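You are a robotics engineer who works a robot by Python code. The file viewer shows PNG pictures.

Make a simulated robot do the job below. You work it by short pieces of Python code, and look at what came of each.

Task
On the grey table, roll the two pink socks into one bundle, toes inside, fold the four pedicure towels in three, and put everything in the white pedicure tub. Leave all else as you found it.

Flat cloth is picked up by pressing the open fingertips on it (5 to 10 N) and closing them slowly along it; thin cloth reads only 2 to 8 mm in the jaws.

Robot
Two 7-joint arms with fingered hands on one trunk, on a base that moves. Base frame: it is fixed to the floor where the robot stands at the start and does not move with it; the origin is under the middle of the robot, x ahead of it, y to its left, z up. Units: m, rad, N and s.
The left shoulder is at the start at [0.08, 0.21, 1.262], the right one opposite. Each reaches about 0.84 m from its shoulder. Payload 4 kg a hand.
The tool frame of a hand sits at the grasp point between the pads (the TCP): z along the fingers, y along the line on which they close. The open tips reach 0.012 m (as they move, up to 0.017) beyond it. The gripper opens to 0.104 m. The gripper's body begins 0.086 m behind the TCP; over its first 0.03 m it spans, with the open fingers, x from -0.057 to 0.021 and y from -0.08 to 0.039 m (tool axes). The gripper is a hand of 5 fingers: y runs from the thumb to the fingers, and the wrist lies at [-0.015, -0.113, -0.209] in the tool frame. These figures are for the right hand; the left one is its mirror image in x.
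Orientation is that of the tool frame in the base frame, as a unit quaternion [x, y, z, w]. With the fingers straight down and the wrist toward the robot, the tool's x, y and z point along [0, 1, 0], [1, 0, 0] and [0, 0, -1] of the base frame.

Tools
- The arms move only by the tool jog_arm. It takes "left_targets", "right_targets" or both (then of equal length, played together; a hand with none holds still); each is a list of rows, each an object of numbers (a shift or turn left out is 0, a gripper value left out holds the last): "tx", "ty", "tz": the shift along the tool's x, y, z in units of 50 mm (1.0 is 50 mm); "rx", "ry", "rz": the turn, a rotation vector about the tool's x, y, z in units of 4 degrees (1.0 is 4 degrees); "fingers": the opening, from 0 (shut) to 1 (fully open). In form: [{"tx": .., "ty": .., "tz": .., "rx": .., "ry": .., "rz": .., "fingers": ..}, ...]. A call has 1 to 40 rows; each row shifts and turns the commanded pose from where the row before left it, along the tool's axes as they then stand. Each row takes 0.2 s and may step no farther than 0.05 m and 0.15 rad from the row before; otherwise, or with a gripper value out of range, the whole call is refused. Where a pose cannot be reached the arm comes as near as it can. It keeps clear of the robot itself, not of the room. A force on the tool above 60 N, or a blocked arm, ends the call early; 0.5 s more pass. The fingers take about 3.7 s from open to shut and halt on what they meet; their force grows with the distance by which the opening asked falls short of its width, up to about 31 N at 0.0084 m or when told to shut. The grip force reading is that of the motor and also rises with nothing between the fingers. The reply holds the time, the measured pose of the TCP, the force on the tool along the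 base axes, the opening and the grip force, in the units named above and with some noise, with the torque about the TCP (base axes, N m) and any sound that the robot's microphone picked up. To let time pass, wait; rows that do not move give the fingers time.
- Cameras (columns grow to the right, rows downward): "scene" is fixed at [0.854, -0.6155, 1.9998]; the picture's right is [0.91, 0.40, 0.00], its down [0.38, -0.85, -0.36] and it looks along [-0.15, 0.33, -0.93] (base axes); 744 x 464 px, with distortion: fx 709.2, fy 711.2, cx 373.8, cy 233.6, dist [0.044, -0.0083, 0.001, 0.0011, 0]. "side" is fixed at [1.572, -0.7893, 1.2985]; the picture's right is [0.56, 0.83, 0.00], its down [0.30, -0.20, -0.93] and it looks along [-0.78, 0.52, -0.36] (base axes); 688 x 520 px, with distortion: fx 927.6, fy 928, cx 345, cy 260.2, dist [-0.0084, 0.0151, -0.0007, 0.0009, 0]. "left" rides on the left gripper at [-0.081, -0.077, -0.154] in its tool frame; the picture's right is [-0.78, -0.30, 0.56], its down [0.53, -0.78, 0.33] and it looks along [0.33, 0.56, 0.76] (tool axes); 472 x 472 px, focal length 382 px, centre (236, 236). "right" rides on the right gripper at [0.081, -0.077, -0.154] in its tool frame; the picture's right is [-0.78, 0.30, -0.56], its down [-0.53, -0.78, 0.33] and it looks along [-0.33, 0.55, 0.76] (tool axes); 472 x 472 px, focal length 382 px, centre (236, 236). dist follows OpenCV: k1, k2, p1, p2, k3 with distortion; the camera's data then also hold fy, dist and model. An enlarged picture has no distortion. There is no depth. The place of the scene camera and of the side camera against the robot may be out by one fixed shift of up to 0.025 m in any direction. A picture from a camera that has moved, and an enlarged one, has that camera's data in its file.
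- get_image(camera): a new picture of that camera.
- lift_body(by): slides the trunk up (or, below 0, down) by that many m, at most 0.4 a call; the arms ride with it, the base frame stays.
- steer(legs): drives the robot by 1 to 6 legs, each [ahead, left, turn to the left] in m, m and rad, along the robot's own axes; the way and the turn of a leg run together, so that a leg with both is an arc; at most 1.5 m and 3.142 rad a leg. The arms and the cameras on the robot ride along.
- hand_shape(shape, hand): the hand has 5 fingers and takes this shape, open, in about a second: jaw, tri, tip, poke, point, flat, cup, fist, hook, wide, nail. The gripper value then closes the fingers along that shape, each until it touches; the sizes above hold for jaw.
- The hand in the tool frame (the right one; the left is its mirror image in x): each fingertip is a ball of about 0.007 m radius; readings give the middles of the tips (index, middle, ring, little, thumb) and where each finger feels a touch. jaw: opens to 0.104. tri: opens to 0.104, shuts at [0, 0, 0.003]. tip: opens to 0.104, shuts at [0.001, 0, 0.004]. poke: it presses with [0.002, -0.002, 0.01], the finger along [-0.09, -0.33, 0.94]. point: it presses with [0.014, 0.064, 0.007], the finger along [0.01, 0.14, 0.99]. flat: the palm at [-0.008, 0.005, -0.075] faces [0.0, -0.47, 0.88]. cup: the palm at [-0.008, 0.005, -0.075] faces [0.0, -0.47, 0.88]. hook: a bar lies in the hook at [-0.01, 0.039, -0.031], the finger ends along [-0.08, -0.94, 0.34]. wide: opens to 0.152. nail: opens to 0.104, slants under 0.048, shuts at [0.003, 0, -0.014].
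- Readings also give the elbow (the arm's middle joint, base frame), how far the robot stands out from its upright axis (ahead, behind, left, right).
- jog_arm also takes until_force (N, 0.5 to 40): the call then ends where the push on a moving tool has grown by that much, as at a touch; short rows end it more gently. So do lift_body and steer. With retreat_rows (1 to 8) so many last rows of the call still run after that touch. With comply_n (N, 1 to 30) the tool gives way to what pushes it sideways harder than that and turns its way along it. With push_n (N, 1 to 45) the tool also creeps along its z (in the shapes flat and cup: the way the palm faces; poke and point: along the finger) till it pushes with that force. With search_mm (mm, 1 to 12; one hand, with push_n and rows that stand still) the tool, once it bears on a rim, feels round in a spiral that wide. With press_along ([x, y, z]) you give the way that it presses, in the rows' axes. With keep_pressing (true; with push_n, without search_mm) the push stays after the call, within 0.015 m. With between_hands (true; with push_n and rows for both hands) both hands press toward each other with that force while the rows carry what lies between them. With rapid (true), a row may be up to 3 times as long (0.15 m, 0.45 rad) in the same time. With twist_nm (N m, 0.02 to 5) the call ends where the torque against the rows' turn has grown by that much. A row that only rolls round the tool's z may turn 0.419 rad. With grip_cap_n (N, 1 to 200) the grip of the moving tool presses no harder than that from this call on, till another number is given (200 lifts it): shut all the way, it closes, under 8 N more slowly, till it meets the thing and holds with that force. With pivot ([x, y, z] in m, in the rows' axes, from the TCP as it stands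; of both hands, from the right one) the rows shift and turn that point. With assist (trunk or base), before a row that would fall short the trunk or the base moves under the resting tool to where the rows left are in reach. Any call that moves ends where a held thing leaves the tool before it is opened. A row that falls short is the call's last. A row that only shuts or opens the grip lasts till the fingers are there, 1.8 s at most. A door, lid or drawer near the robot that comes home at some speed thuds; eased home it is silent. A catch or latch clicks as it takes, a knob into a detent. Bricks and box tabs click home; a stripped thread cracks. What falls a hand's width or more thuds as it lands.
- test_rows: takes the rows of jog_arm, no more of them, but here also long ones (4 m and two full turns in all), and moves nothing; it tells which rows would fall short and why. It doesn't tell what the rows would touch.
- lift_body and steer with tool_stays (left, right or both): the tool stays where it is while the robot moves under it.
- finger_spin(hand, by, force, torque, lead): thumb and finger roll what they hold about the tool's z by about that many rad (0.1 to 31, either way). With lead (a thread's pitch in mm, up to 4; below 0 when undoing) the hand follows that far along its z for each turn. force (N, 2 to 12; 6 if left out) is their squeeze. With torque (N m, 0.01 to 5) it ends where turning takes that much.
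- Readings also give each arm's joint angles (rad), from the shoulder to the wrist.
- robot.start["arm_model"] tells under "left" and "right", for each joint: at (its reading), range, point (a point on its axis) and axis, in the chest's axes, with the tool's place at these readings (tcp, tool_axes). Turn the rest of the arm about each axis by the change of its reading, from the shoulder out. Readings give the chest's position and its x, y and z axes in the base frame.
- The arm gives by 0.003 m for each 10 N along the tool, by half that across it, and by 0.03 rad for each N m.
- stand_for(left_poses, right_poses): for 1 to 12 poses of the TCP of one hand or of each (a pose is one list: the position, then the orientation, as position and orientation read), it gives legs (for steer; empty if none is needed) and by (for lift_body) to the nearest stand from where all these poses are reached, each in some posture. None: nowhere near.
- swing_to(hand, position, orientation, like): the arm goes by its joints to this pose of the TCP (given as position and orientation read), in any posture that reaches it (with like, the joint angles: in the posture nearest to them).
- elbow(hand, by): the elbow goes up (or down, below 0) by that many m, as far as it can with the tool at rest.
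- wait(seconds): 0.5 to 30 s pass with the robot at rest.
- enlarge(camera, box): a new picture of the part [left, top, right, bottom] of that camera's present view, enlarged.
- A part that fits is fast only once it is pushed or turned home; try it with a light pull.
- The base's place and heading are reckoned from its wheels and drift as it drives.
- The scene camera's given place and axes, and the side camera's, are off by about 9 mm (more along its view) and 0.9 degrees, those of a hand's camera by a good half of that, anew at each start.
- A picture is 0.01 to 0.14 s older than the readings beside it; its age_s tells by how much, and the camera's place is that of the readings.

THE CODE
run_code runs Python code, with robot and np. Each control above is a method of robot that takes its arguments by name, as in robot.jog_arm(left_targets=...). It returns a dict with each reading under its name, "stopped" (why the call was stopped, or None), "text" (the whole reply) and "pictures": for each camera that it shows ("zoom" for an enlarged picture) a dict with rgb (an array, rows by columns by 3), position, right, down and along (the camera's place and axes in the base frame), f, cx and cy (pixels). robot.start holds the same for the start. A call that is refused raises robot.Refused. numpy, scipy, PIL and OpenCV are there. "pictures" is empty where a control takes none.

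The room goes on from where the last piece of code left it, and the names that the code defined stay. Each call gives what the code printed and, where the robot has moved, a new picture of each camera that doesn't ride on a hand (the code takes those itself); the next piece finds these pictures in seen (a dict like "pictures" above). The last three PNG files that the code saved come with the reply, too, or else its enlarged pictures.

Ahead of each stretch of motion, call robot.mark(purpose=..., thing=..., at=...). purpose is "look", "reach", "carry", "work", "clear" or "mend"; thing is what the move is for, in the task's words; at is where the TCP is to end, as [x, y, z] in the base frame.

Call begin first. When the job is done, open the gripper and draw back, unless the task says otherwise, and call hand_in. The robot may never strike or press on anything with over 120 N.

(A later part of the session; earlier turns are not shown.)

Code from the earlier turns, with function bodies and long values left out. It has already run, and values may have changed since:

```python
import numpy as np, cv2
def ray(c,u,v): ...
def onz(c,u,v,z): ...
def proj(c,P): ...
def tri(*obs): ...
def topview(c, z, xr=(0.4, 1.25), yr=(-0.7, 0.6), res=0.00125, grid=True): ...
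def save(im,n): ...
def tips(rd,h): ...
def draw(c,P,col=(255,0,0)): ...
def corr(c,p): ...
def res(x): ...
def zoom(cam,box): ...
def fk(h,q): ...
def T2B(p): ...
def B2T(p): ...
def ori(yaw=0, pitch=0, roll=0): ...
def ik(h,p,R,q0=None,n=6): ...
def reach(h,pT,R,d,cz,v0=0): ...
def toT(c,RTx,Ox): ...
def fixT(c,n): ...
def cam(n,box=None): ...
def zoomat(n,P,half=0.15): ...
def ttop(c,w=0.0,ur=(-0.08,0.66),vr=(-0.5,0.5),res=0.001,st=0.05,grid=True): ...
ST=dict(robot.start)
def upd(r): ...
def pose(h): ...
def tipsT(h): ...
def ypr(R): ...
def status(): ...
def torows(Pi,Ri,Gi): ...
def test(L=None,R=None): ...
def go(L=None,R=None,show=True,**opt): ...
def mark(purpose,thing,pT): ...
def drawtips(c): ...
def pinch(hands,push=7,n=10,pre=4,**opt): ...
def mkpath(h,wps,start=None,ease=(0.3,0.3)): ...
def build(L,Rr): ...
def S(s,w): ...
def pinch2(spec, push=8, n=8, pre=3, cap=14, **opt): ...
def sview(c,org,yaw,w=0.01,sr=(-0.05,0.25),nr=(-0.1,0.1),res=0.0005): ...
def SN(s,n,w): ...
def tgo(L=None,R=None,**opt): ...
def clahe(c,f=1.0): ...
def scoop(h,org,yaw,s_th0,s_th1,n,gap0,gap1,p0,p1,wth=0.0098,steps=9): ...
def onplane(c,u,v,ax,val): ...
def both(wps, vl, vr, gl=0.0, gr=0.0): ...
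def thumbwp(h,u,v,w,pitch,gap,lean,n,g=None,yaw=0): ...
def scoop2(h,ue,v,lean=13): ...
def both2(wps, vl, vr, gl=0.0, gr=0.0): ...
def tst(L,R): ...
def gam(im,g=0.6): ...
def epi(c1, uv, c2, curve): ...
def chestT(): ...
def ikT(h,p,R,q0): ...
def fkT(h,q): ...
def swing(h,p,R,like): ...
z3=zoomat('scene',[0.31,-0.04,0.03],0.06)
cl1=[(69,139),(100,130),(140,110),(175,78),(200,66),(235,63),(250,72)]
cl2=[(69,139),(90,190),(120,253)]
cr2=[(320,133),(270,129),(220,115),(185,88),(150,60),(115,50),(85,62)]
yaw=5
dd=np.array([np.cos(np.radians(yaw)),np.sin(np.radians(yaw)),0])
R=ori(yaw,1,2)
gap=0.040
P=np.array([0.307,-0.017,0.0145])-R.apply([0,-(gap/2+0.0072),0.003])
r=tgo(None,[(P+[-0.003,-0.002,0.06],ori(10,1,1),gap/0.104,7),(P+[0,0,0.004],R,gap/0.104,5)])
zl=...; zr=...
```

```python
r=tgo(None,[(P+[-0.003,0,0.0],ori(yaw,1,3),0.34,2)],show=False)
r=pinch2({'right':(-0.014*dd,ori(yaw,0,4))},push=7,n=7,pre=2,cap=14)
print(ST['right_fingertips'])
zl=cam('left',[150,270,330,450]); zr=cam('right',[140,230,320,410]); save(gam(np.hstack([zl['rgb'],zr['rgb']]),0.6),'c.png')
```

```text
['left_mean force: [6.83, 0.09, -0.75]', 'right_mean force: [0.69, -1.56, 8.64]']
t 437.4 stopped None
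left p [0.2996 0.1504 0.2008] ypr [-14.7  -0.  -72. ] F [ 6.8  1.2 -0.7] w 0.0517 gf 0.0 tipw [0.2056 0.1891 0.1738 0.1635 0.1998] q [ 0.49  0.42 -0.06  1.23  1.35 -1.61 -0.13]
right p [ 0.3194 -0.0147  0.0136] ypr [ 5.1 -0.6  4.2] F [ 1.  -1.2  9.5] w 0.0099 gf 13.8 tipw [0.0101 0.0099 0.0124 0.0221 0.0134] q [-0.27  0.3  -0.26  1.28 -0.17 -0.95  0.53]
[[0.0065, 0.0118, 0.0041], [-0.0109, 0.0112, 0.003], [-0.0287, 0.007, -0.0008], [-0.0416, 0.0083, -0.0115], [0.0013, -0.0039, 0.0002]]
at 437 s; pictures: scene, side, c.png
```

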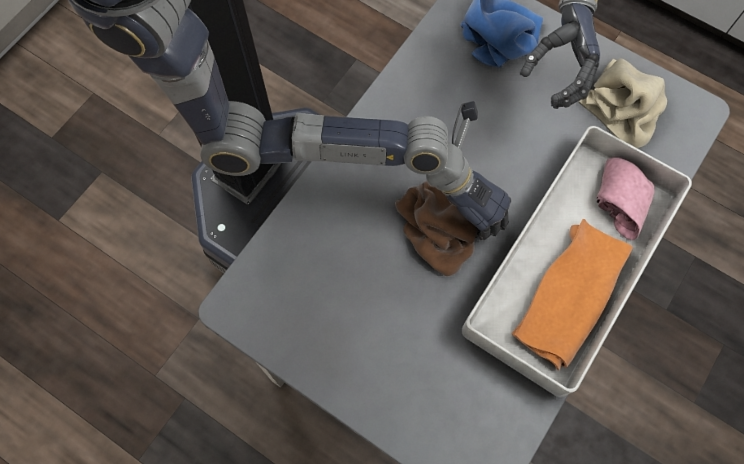

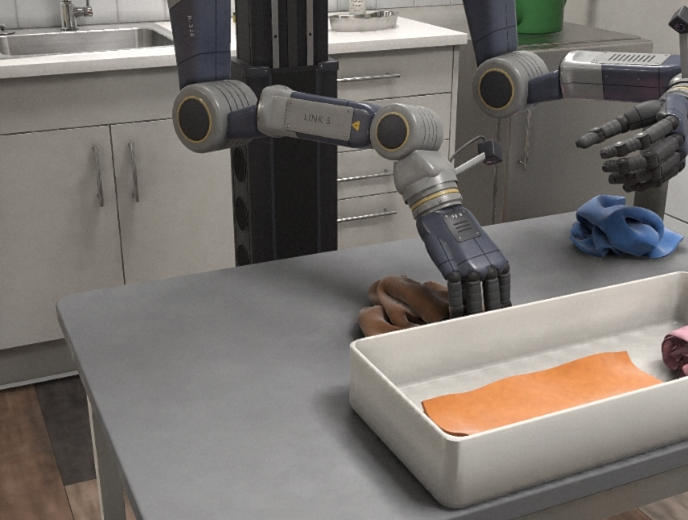

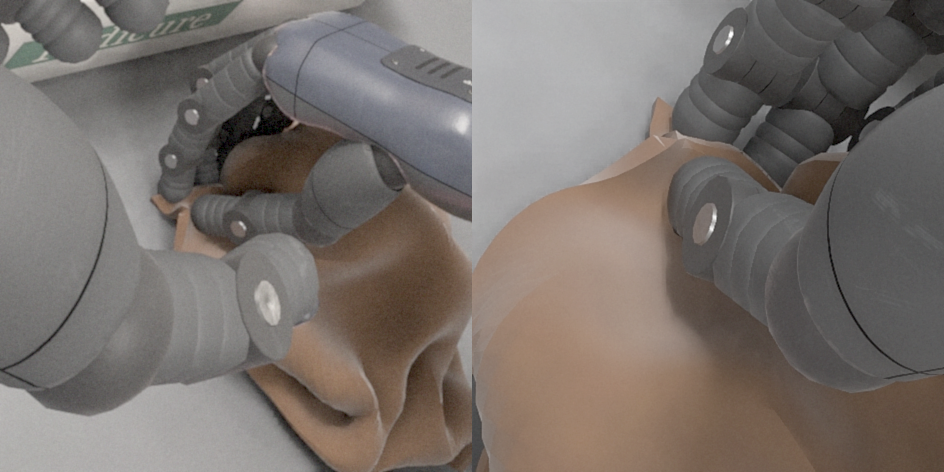

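```python
mark('carry','brown pedicure towel',[0.26,-0.10,0.41])
r=tgo(None,[([0.312,-0.02,0.05],ori(7,-5,3),0,4),([0.29,-0.05,0.18],ori(20,-22,0),0,6),([0.265,-0.09,0.33],ori(35,-40,0),0,6),([0.26,-0.10,0.405],ori(42,-48,0),0,5)])
print(ST['right_fingertips'])
zl=cam('left'); zr=cam('right'); save(gam(np.hstack([zl['rgb'],zr['rgb']]),0.7),'c.png')
```

```text
["right joints allow a turn about the tool's z of: [3.316, -3.665]"]
t 442.1 stopped None
left p [0.2999 0.1502 0.2007] ypr [-14.7  -0.  -72. ] F [ 6.6  1.  -0.5] w 0.0517 gf 0.0 tipw [0.2055 0.189  0.1737 0.1634 0.1997] q [ 0.49  0.42 -0.06  1.23  1.35 -1.61 -0.13]
right p [ 0.2598 -0.0999  0.401 ] ypr [ 42.  -47.5  -0.1] F [-2.8 -1.8 -1.2] w 0.0071 gf 14.1 tipw [0.4074 0.4058 0.4049 0.414  0.3987] q [ 0.17  0.3   0.04  2.24  0.98 -1.33 -0.5 ]
[[0.0072, 0.012, 0.0036], [-0.0111, 0.0091, 0.0028], [-0.0282, 0.0054, 0.0001], [-0.0438, 0.0069, -0.0117], [0.0026, -0.003, 0.0001]]
at 442 s; pictures: scene, side, c.png
```

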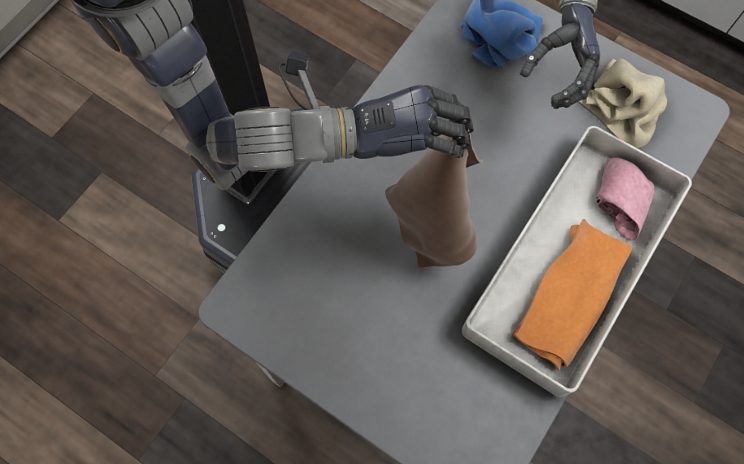

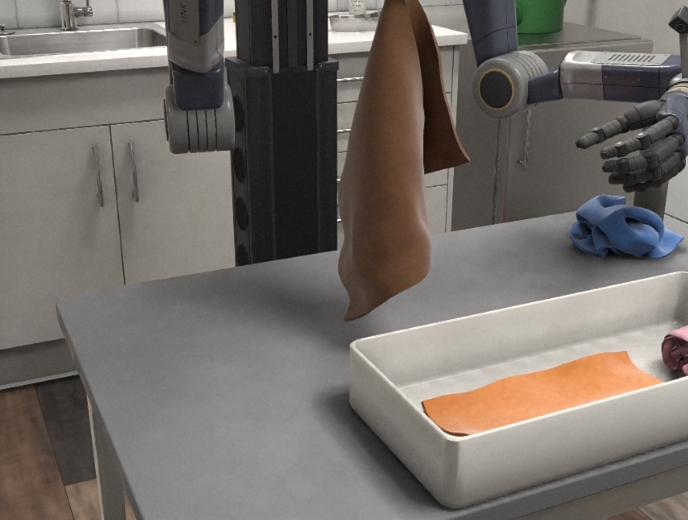

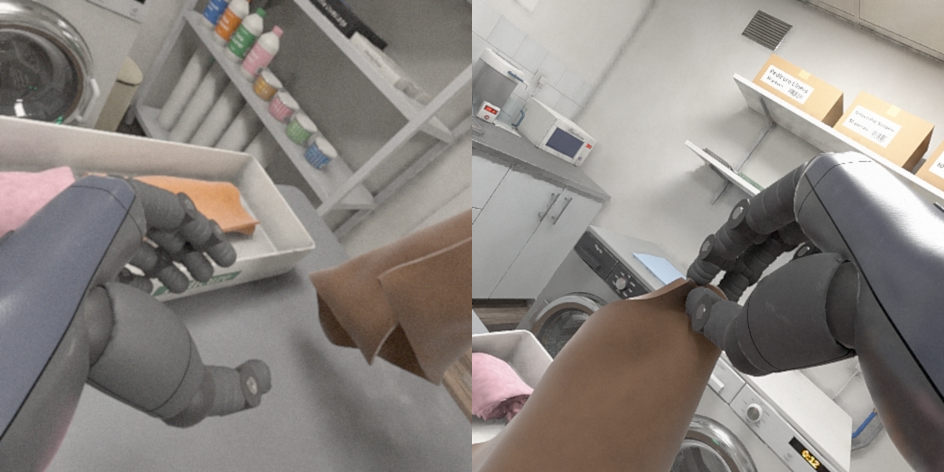

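```python
zl=cam('left',[272,200,472,400]); z1=cam('side',[370,40,560,184]); z3=cam('scene',[420,110,540,185])
save(gam(zl['rgb'],0.7),'b.png');save(gam(z1['rgb'],0.7),'a.png');save(gam(z3['rgb'],0.7),'c.png')
```

```text
at 446 s; pictures: b.png, a.png, c.png
```

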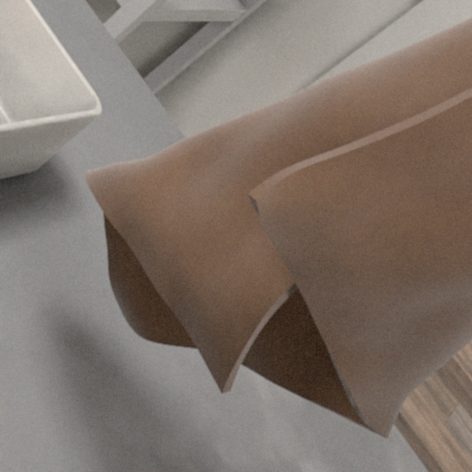

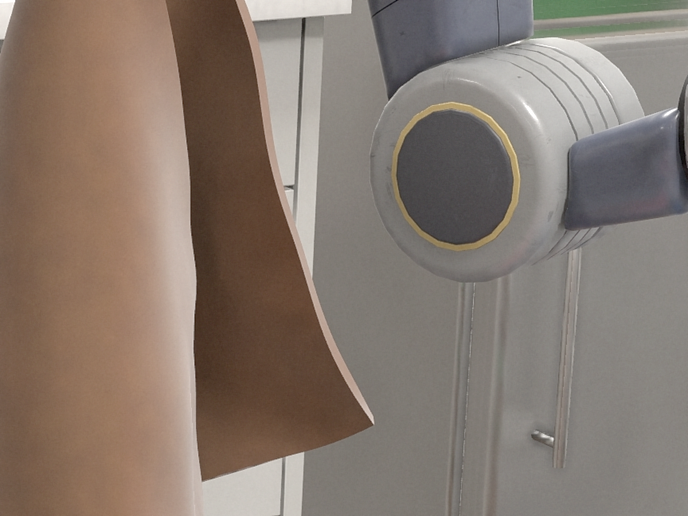

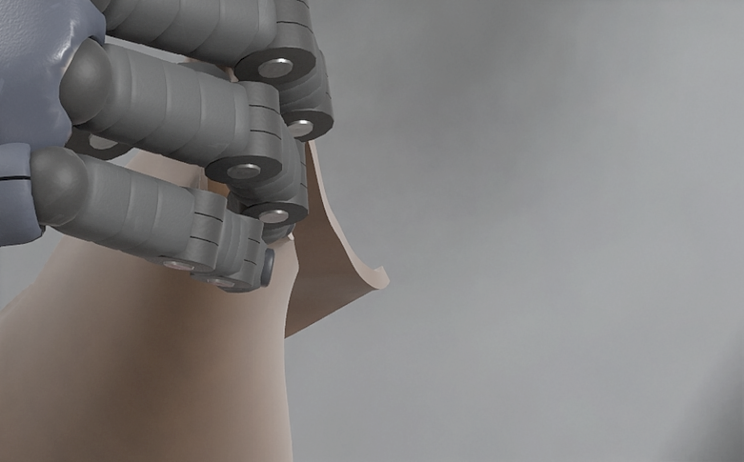

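```python
A=pose('right')[0]
E,e=tri((zl,251,194),(z1,373,422),(z3,385,278)); print('E',E.round(3),e,np.linalg.norm(E-A))
print(tri((zl,251,194),(z1,373,422)),tri((z1,373,422),(z3,385,278)))
up=[(251,194),(290,167),(370,138),(470,92)]
for uv in[(340,360),(305,270),(272,150)]: print('short',epi(z1,uv,zl,up),epi(z1,uv,z3,[(385,278),(362,268),(335,220),(312,142)]))
lo=[(251,194),(265,230),(297,290),(350,400),(388,437)]
for uv in[(320,445),(260,464),(205,478)]: print('long',epi(z1,uv,zl,lo),epi(z1,uv,z3,[(380,289),(330,313),(287,337)]))
```

```text
E [ 0.285 -0.012  0.202] [0.005, 0.0029, 0.0031] 0.21883806896458938
(array([ 0.287 , -0.0125,  0.2022]), [0.0036, 0.0036]) (array([ 0.2825, -0.0134,  0.2039]), [0.0011, 0.0011])
short (array([ 0.286, -0.028,  0.227]), 0.0003) (array([ 0.284, -0.026,  0.226]), 0.0)
short (array([ 0.281, -0.038,  0.255]), 0.0002) (array([ 0.286, -0.042,  0.256]), 0.0)
short (array([ 0.275, -0.043,  0.278]), 0.0128) (array([ 0.267, -0.043,  0.289]), 0.0)
long (array([ 0.257, -0.015,  0.191]), 0.0) (array([ 0.275, -0.026,  0.197]), 0.0001)
long (array([ 0.242, -0.028,  0.182]), 0.0) (array([ 0.267, -0.04 ,  0.191]), 0.0034)
long (array([ 0.223, -0.038,  0.173]), 0.0001) (array([ 0.264, -0.048,  0.19 ]), 0.0122)
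at 446 s; pictures: none, as the robot has not moved
```

```python
G=np.array([0.268,-0.028,0.213]); Rg=ori(-46,8,-78); z=Rg.apply([0,0,1]); print(z,Rg.apply([0,1,0]))
mark('reach','brown pedicure towel',G)
r=tgo([(G-0.055*z,Rg,0.45,9)],None)
if r:
    zl=cam('left',[170,220,400,450]); z1=cam('side',[370,70,560,214]); z3=cam('scene',[420,100,560,187])
    save(gam(zl['rgb'],0.7),'b.png');save(gam(z1['rgb'],0.7),'a.png');save(gam(z3['rgb'],0.7),'c.png')
```

```text
[-0.7237 -0.6587 -0.2059] [ 0.6879 -0.7123 -0.1392]
["left joints allow a turn about the tool's z of: [0.524, -1.745]"]
t 448.2 stopped None
left p [0.3073 0.0077 0.2242] ypr [-46.2   7.8 -77.9] F [7.5 2.3 2.2] w 0.0476 gf 0.0 tipw [0.2249 0.2089 0.193  0.1805 0.2277] q [ 0.13  0.8  -0.19  0.71  1.44 -1.73 -0.13]
right p [ 0.2601 -0.1003  0.4007] ypr [ 41.9 -47.4   0.1] F [-2.7 -0.6 -1.6] w 0.0071 gf 14.2 tipw [0.4071 0.4055 0.4046 0.4136 0.3984] q [ 0.17  0.3   0.04  2.24  0.98 -1.32 -0.5 ]
at 448 s; pictures: scene, side, b.png, a.png, c.png
```

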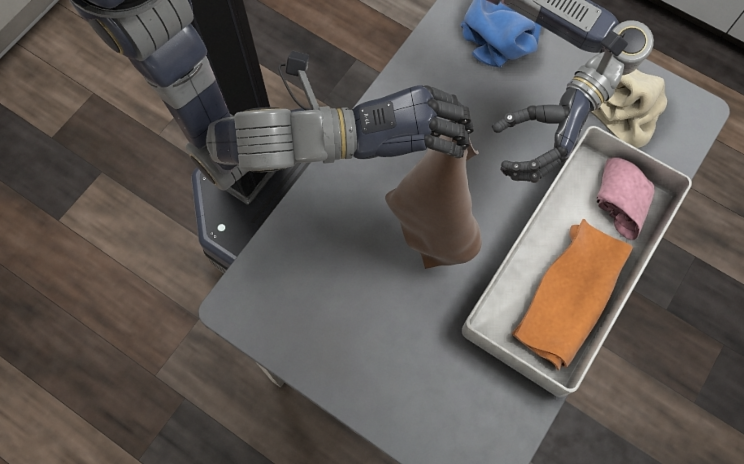

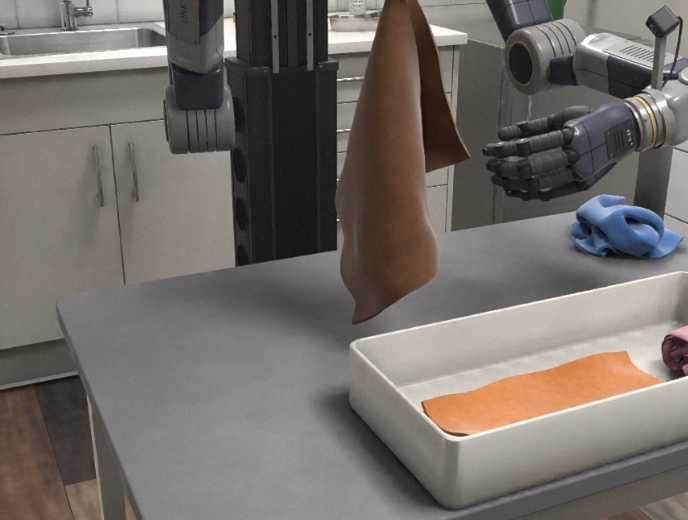

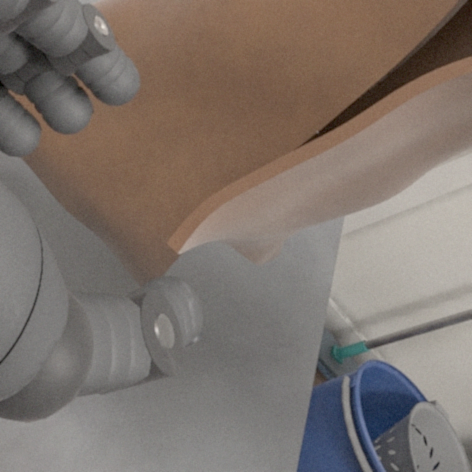

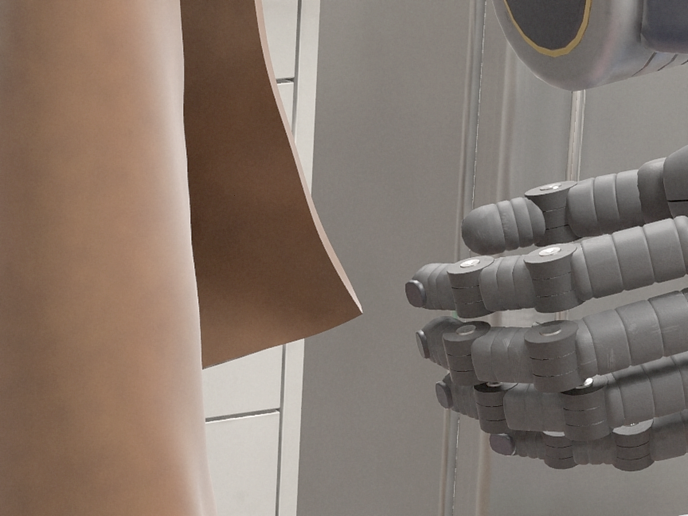

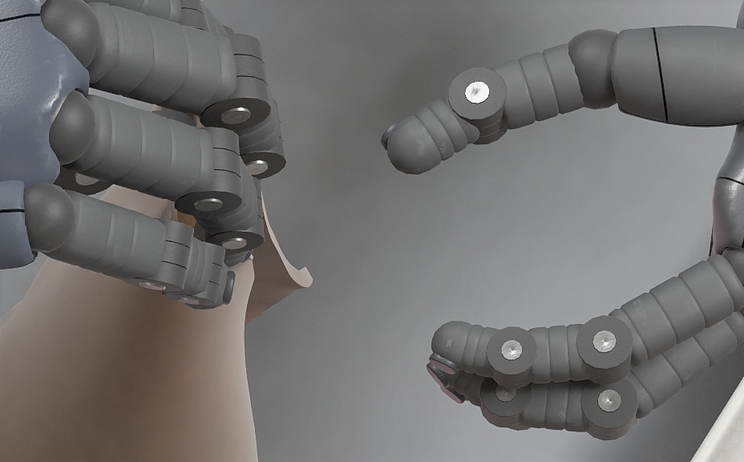

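```python
E,e=tri((zl,173,248),(z1,361,313),(z3,309,278)); print(E.round(4),e, 'in tool at G',Rg.inv().apply(E-G).round(4))
p,e=tri((zl,173,248),(z1,361,313)); print(p.round(4),e,Rg.inv().apply(p-G).round(4))
for uv in[(335,258),(310,200)]:
    p,e=epi(z1,uv,zl,[(173,245),(200,210),(240,185),(330,135)]); print(p,e,Rg.inv().apply(p-G).round(4))
for uv in[(310,337),(250,355)]:
    p,e=epi(z1,uv,zl,[(178,253),(215,240),(285,232),(345,213)]); print(p,e,Rg.inv().apply(p-G).round(4))
```

```text
[ 0.2751 -0.0119  0.2014] [0.0019, 0.0014, 0.0013] in tool at G [ 0.0155 -0.0049 -0.0134]
[ 0.2762 -0.0115  0.2019] [0.0014, 0.0014] [ 0.0152 -0.0046 -0.0145]
[ 0.278 -0.025  0.223] 0.0001 [-0.0084  0.0034 -0.0113]
[ 0.275 -0.032  0.241] 0.0003 [-0.0277  0.0038 -0.0082]
[ 0.267 -0.025  0.194] 0.0001 [ 0.0191 -0.0002  0.0027]
[ 0.257 -0.041  0.188] 0.0001 [0.0205 0.0052 0.0217]
at 448 s; pictures: none, as the robot has not moved
```

```python
G2=G+0.005*z
r=tgo([(G2-0.025*z,Rg,0.38,2),(G2,Rg,0.30,3),(G2,Rg,0.0,6),(G2,Rg,0.0,2)],None,grip_cap_n=14)
print(ST['left_fingertips'])
zl=cam('left',[150,200,400,450]); save(gam(zl['rgb'],0.7),'b.png')
```

```text
['left_mean force: [6.38, -0.5, 2.04]', 'right_mean force: [-2.96, 0.09, -1.52]', "left joints allow a turn about the tool's z of: [0.873, -1.92]"]
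t 455.5 stopped None
left p [ 0.2644 -0.0313  0.2116] ypr [-46.1   7.9 -77.9] F [6.4 0.6 2.1] w 0.0054 gf 14.4 tipw [0.217  0.1991 0.1846 0.1713 0.2118] q [ 0.08  0.62 -0.19  0.95  1.43 -1.66 -0.04]
right p [ 0.2599 -0.1003  0.4008] ypr [ 41.9 -47.4   0.1] F [-3.  -0.4 -1.3] w 0.0071 gf 13.9 tipw [0.4072 0.4056 0.4047 0.4137 0.3985] q [ 0.17  0.3   0.04  2.24  0.98 -1.32 -0.5 ]
[[-0.0076, 0.01, 0.0027], [0.011, 0.0081, 0.0033], [0.027, 0.0063, -0.0003], [0.0432, 0.0075, -0.0127], [0.0003, -0.0047, 0.0007]]
at 455 s; pictures: scene, side, b.png
```

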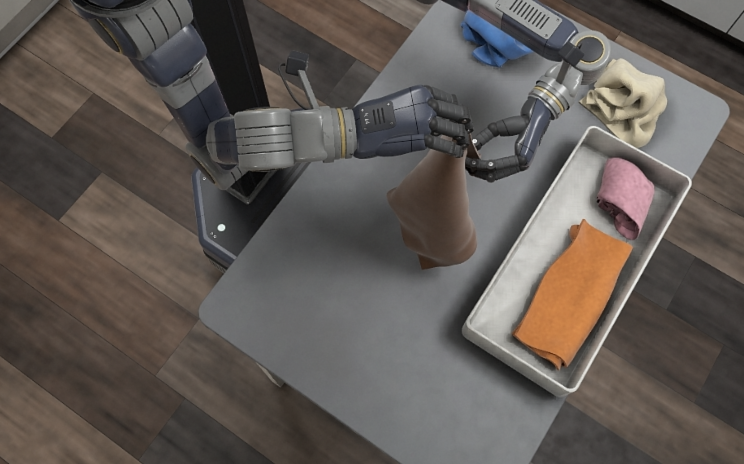

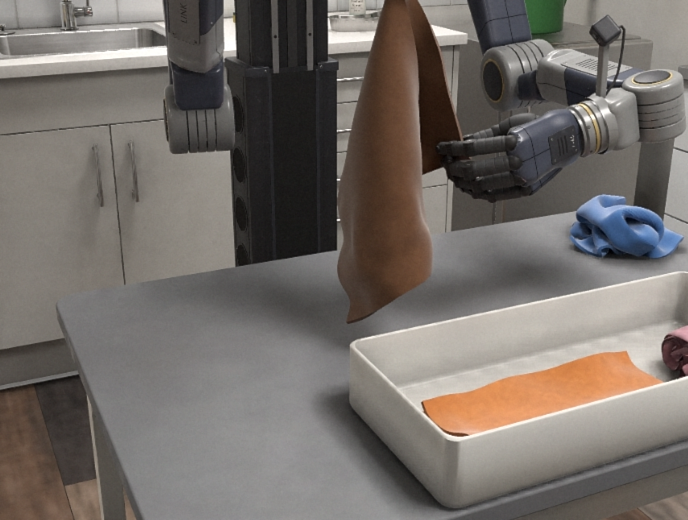

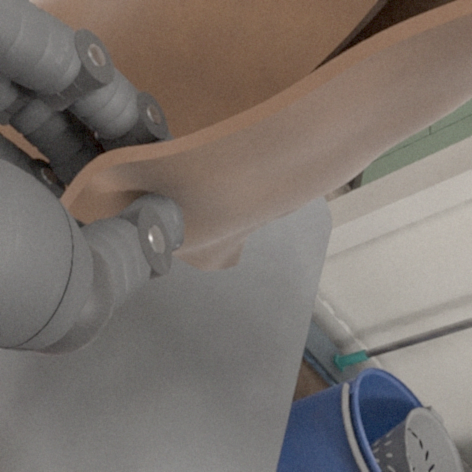

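```python
mark('work','brown pedicure towel',[0.31,0.10,0.34])
r=tgo([([0.285,0.050,0.262],ori(-24,-12,-55),0,7),([0.31,0.098,0.345],ori(0,-35,-28),0,7)],[([0.285,-0.10,0.378],ori(21,-42,13),0,7),([0.31,-0.098,0.345],ori(0,-35,28),0,7)])
if r:
    z1=cam('side',[290,0,688,330]); save(gam(z1['rgb'],0.7),'a.png')
    zl=cam('left'); zr=cam('right'); save(gam(np.hstack([zl['rgb'],zr['rgb']]),0.7),'b.png')
```

```text
["left joints allow a turn about the tool's z of: [3.84, -1.396]", "right joints allow a turn about the tool's z of: [3.316, -4.014]"]
t 458.8 stopped None
left p [0.3104 0.0982 0.3457] ypr [  0.3 -34.5 -27.8] F [-0.4  0.7  0.6] w 0.0031 gf 14.5 tipw [0.3507 0.343  0.3363 0.3412 0.343 ] q [ 0.2   0.22 -0.18  2.17  0.46 -1.11  0.13]
right p [ 0.3103 -0.0972  0.3455] ypr [ -0.  -35.   28.2] F [-3.  -1.1 -0.7] w 0.0071 gf 14.1 tipw [0.3525 0.3439 0.3376 0.3409 0.3435] q [-0.03  0.21 -0.01  2.17  0.4  -1.09  0.13]
at 459 s; pictures: scene, side, a.png, b.png
```

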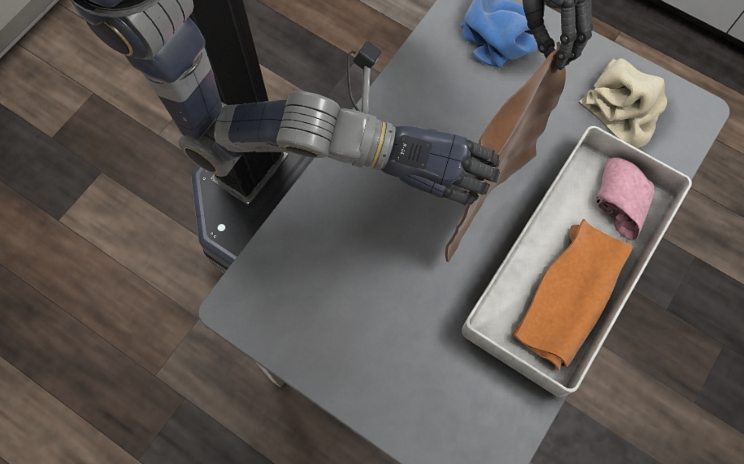

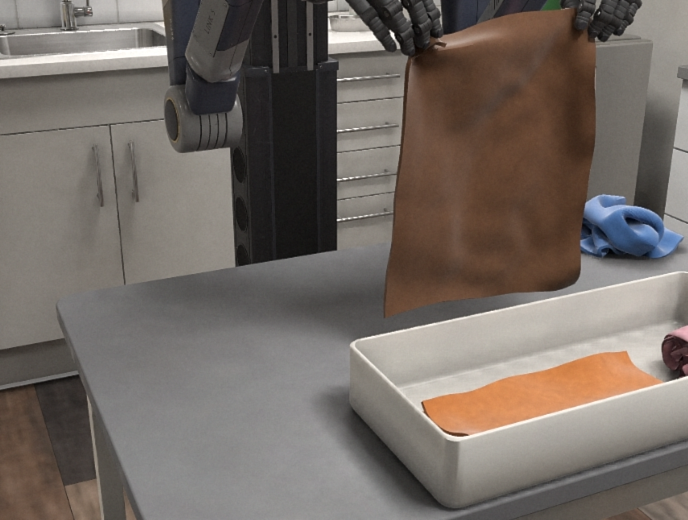

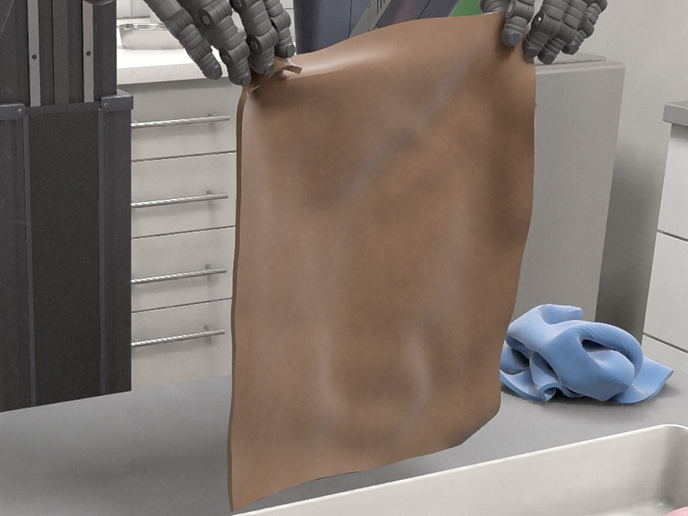

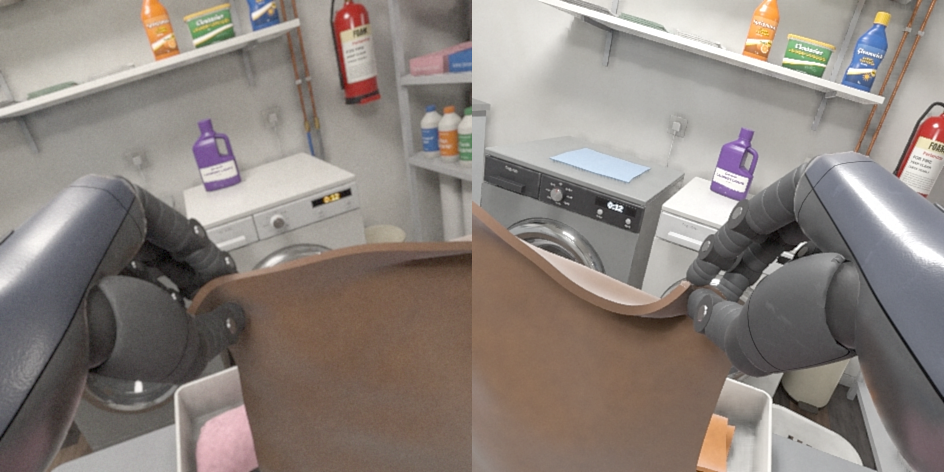

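```python
z3=cam('scene',[420,50,620,270]); z1=cam('side',[480,220,620,326]); save(gam(z3['rgb'],0.7),'c.png'); save(gam(z1['rgb'],0.7),'a.png')
```

```text
at 462 s; pictures: c.png, a.png
```

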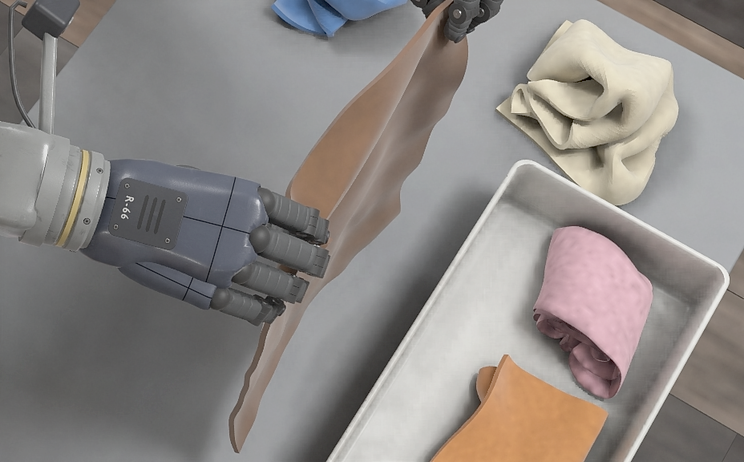

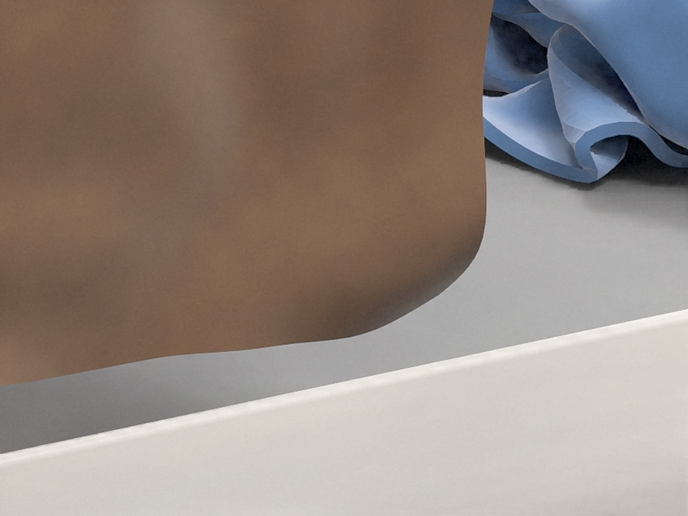

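```python
mark('work','brown pedicure towel',[0.08,0.10,0.12])
r=tgo(*both([(0.338,0.328,-35,28,3),(0.315,0.295,-35,27,3),(0.25,0.272,-32,25,4),(0.168,0.2,-26,22,5),(0.082,0.12,-16,18,6)],0.099,-0.099))
if r:
    zs=zoomat('scene',[0.2,0,0.0],0.2); save(gam(ttop(zs,0.004,(0.03,0.40),(-0.2,0.2),0.0006,0.02),0.7),'a.png')
```

```text
["left joints allow a turn about the tool's z of: [2.618, -0.175]", "right joints allow a turn about the tool's z of: [0.175, -0.873]"]
t 466.8 stopped None
left p [0.0828 0.0999 0.1194] ypr [ -0.1 -16.1 -18. ] F [ 0.8 -1.6  0.7] w 0.0027 gf 14.0 tipw [0.1201 0.1146 0.1113 0.1193 0.1175] q [ 0.12 -0.94 -0.13  2.25  0.54 -0.44 -0.41]
right p [ 0.0823 -0.0987  0.1194] ypr [  0.1 -16.2  17.8] F [-1.5 -1.9 -0.2] w 0.0068 gf 14.0 tipw [0.1215 0.1151 0.1125 0.1191 0.1181] q [-0.02 -0.92 -0.2   2.24  0.12 -0.38  0.02]
at 467 s; pictures: scene, side, a.png
```

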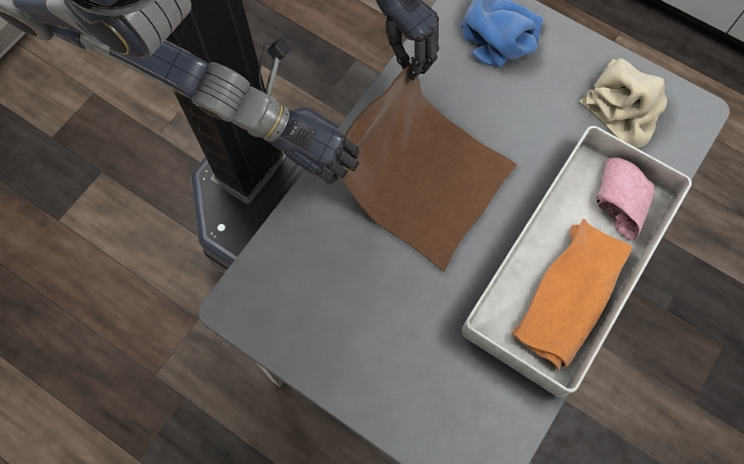

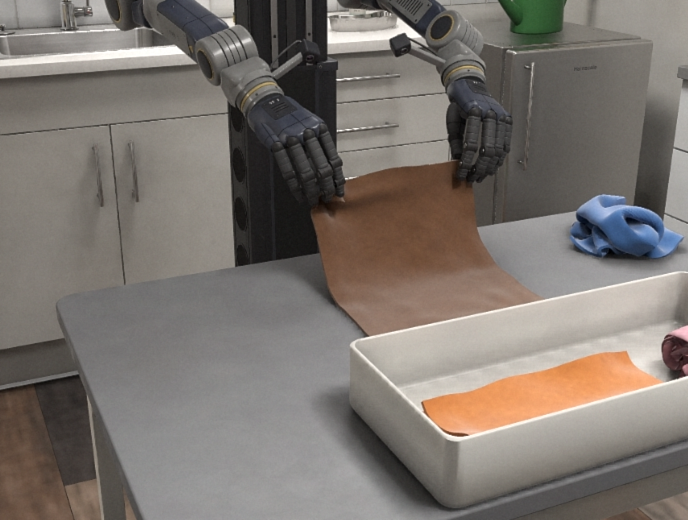

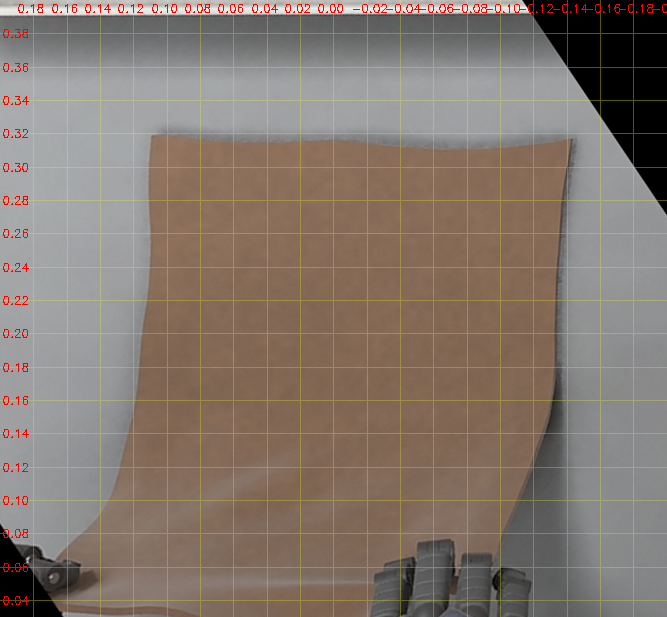

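```python
mark('work','brown pedicure towel',[0.174,0.095,0.032])
L,Rr=both([(0.110,0.103,-4,16,4),(0.148,0.073,14,14,4),(0.174,0.033,30,12,5)],0.095,-0.104)
r=tgo(L,Rr)
if r:
    zs=zoomat('scene',[0.2,0,0.0],0.2); save(gam(ttop(zs,0.012,(0.05,0.36),(-0.2,0.2),0.0006,0.02),0.7),'a.png')
    z1=zoomat('side',[0.16,0,0.03],0.11); save(gam(z1['rgb'],0.7),'b.png')
    zl=cam('left'); zr=cam('right'); save(gam(np.hstack([zl['rgb'],zr['rgb']]),0.7),'c.png')
```

```text
["left joints allow a turn about the tool's z of: [2.443, -1.047]", "right joints allow a turn about the tool's z of: [0.873, -2.443]"]
t 470.5 stopped None
left p [0.1736 0.0946 0.0322] ypr [  0.2  30.1 -12. ] F [ 2.3 -0.2  3.1] w 0.0027 gf 13.9 tipw [0.0244 0.0224 0.025  0.032  0.0338] q [ 0.47  0.12 -0.69  1.65  0.21 -1.58  0.36]
right p [ 0.175  -0.1043  0.0323] ypr [-0.2 30.  12.2] F [-1.9 -2.8  1.8] w 0.0044 gf 14.0 tipw [0.0249 0.0236 0.025  0.0319 0.0335] q [ 0.17  0.11 -0.39  1.64  0.18 -1.57  0.36]
at 471 s; pictures: scene, side, a.png, b.png, c.png
```

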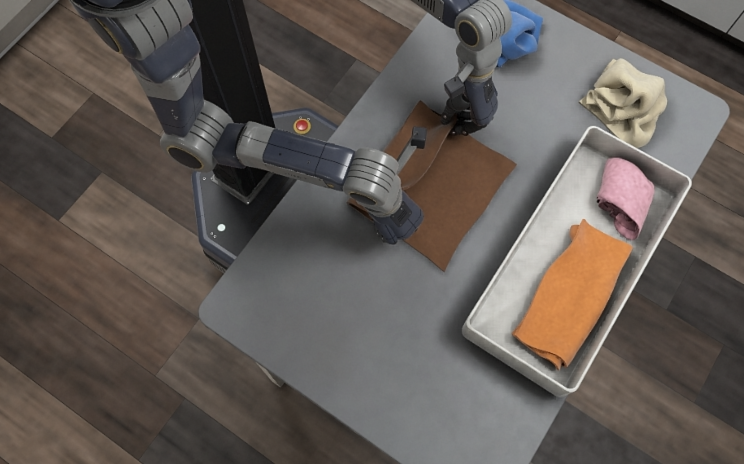

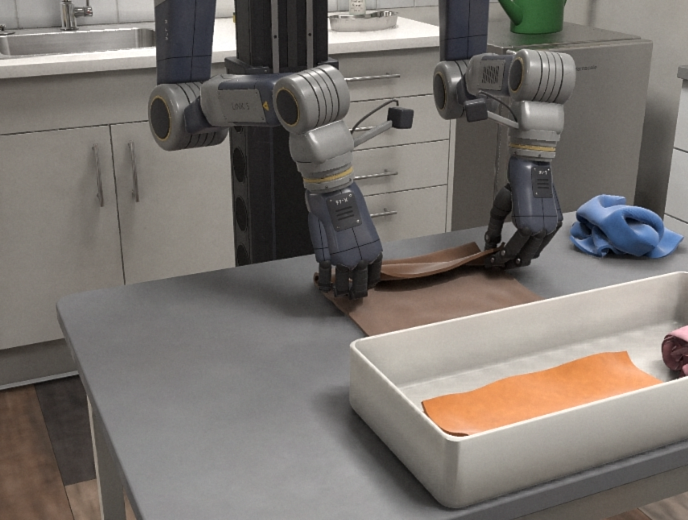

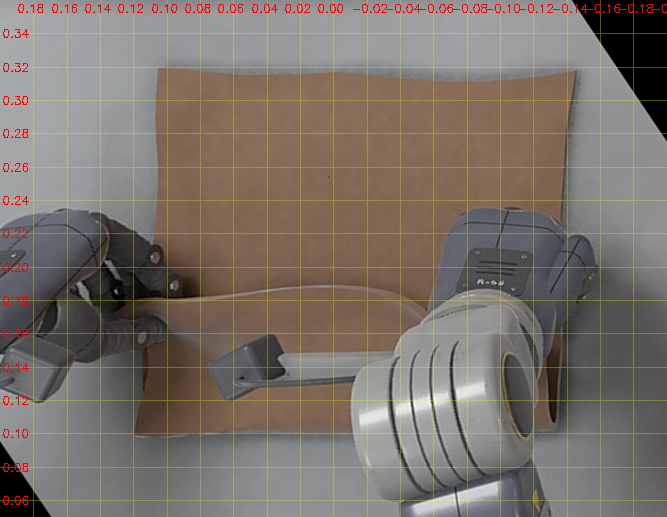

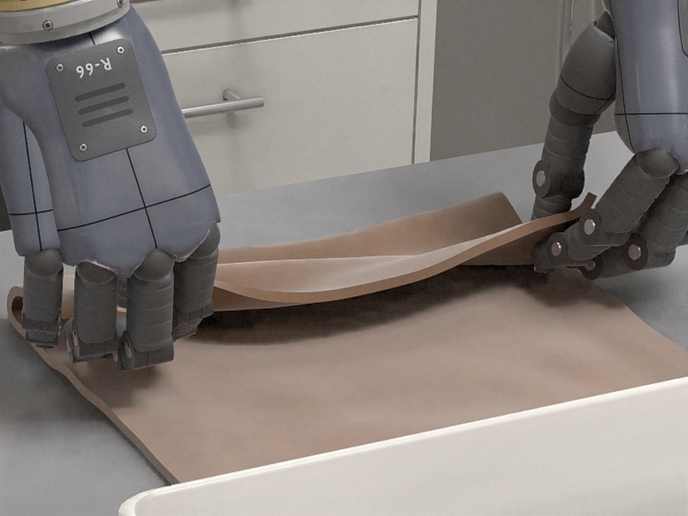

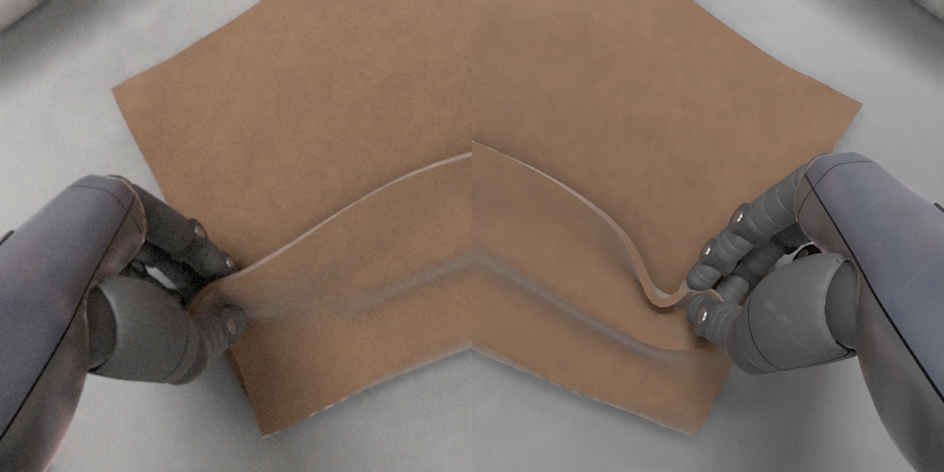

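```python
mark('clear','brown pedicure towel',[0.29,0.09,0.06])
L,Rr=both([(0.178,0.032,30,12,2)],0.095,-0.105,0.12,0.14)
L2,R2=both([(0.182,0.034,27,12,4)],0.095,-0.105,0.38,0.38)
L3,R3=both([(0.198,0.066,19,10,3)],0.094,-0.108,0.42,0.42)
L4,R4=both([(0.288,0.06,4,5,4)],0.089,-0.119,0.42,0.42)
r=tgo(L+L2+L3+L4,Rr+R2+R3+R4)
zs=zoomat('scene',[0.2,0,0.0],0.2); save(gam(ttop(zs,0.008,(0.05,0.36),(-0.2,0.2),0.0006,0.02),0.7),'a.png')
z1=zoomat('side',[0.16,-0.02,0.03],0.11); save(gam(z1['rgb'],0.7),'b.png')
```

```text
["left joints allow a turn about the tool's z of: [3.142, -2.793]", "right joints allow a turn about the tool's z of: [2.793, -3.142]"]
t 473.7 stopped None
left p [0.2884 0.0891 0.0607] ypr [-0.3  4.2 -5.2] F [-0.9  0.7  2.4] w 0.0432 gf 0.2 tipw [0.0555 0.0534 0.056  0.0662 0.0602] q [ 0.37  0.22 -0.72  1.61  0.01 -1.21  0.41]
right p [ 0.2867 -0.1187  0.0603] ypr [0.1 4.1 4.9] F [-2.7 -1.7  0.7] w 0.0408 gf 0.0 tipw [0.0554 0.053  0.0552 0.0666 0.0598] q [ 0.14  0.17 -0.41  1.63 -0.02 -1.2   0.31]
at 474 s; pictures: scene, side, a.png, b.png
```

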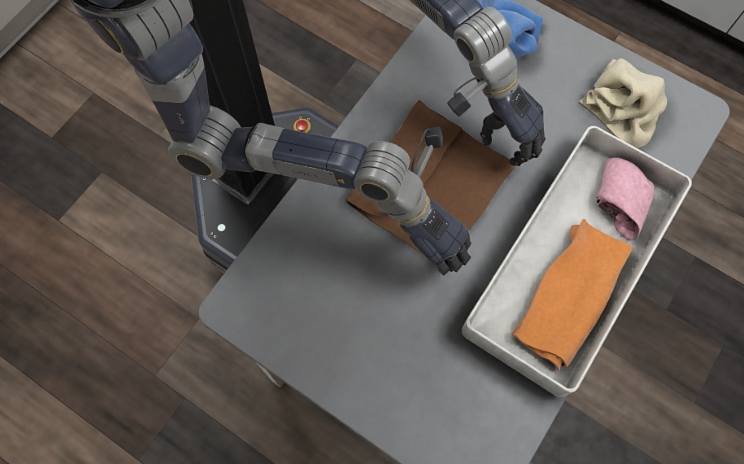

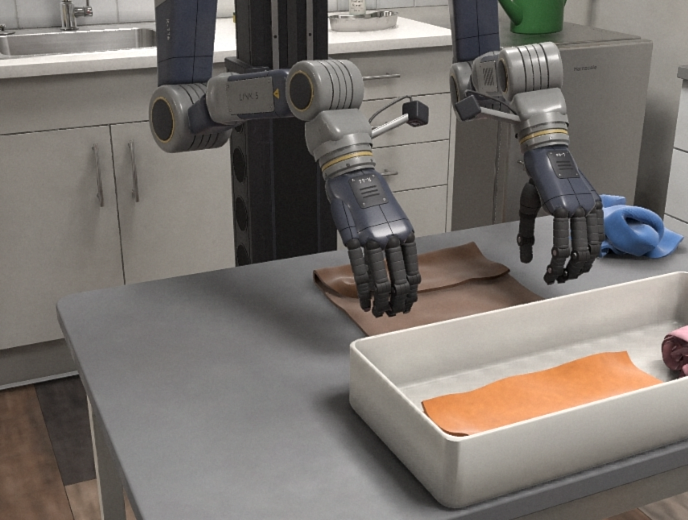

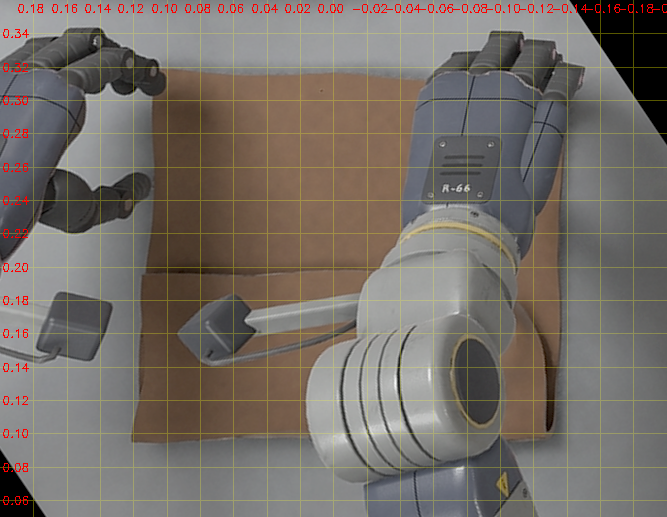

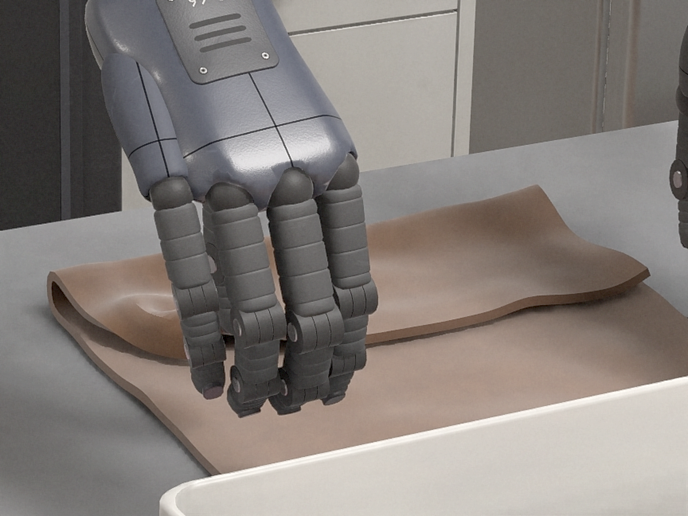

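```python
zr=cam('right'); save(gam(zr['rgb'],0.6),'c.png')
zs=zoomat('scene',[0.165,-0.115,0.01],0.045); save(gam(zs['rgb'],0.55),'a.png')
z1=zoomat('side',[0.17,-0.11,0.015],0.04); save(gam(z1['rgb'],0.55),'b.png')
```

```text
at 474 s; pictures: c.png, a.png, b.png
```

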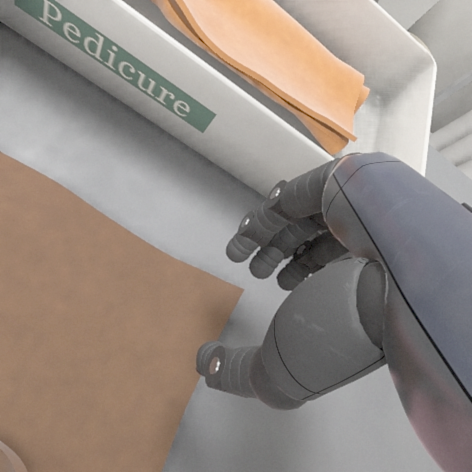

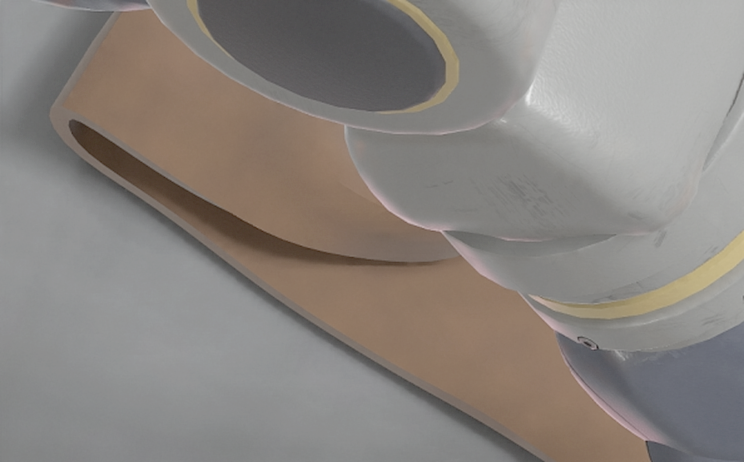

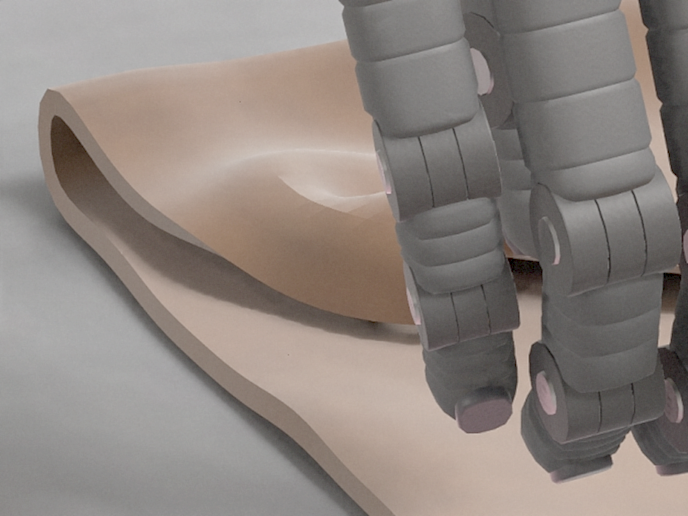

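```python
cs=[(62,112),(100,130),(160,168),(240,215),(290,243),(340,256),(420,260)]
for uv in[(55,97),(80,130),(105,168),(150,213),(205,245),(290,300),(380,320)]: print('flap',epi(z1,uv,zs,cs))
cs=[(58,135),(100,170),(200,238),(320,328),(430,390)]
for uv in[(60,205),(130,275),(215,360),(290,420)]: print('base',epi(z1,uv,zs,cs))
```

```text
flap (array([ 0.107, -0.132,  0.023]), 0.0)
flap (array([ 0.112, -0.13 ,  0.018]), 0.0)
flap (array([ 0.119, -0.129,  0.014]), 0.0)
flap (array([ 0.135, -0.128,  0.013]), 0.0)
flap (array([ 0.155, -0.127,  0.015]), 0.0)
flap (array([ 0.168, -0.119,  0.009]), 0.0)
flap (array([ 0.175, -0.111,  0.006]), 0.0032)
base (array([ 0.106, -0.131,  0.004]), 0.0)
base (array([ 0.141, -0.134,  0.006]), 0.0)
base (array([ 0.178, -0.136,  0.007]), 0.0001)
base (array([ 0.19 , -0.131,  0.   ]), 0.0019)
at 474 s; pictures: none, as the robot has not moved
```

```python
mark('mend','brown pedicure towel',[0.18,-0.06,0.025])
R=ori(0,0,3); gap=0.037
P=np.array([0.162,-0.055,0.0172])-R.apply([0,-(gap/2+0.0072),0.003]); print(P)
r=tgo(None,[(P+[0.012,-0.006,0.03],R,gap/0.104,5),(P,R,gap/0.104,4)])
zr=cam('right',[110,200,350,440]); save(gam(zr['rgb'],0.55),'c.png')
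z1=zoomat('side',[0.18,-0.08,0.015],0.05); save(gam(z1['rgb'],0.55),'b.png')
```

```text
[ 0.1877 -0.0552  0.0202]
["right joints allow a turn about the tool's z of: [1.571, -4.014]"]
t 476.0 stopped None
left p [0.2881 0.089  0.0606] ypr [-0.3  4.2 -5.2] F [-0.8  1.   2.6] w 0.0432 gf 0.1 tipw [0.0554 0.0533 0.0559 0.0661 0.0601] q [ 0.37  0.22 -0.72  1.61  0.01 -1.21  0.41]
right p [ 0.1884 -0.0549  0.0208] ypr [-0.1 -0.1  3.1] F [-1.1 -1.6  1.6] w 0.0357 gf 0.0 tipw [0.0172 0.0168 0.0194 0.0311 0.0183] q [ 0.   -0.16 -0.53  1.74 -0.39 -1.02  0.62]
at 476 s; pictures: scene, side, c.png, b.png
```

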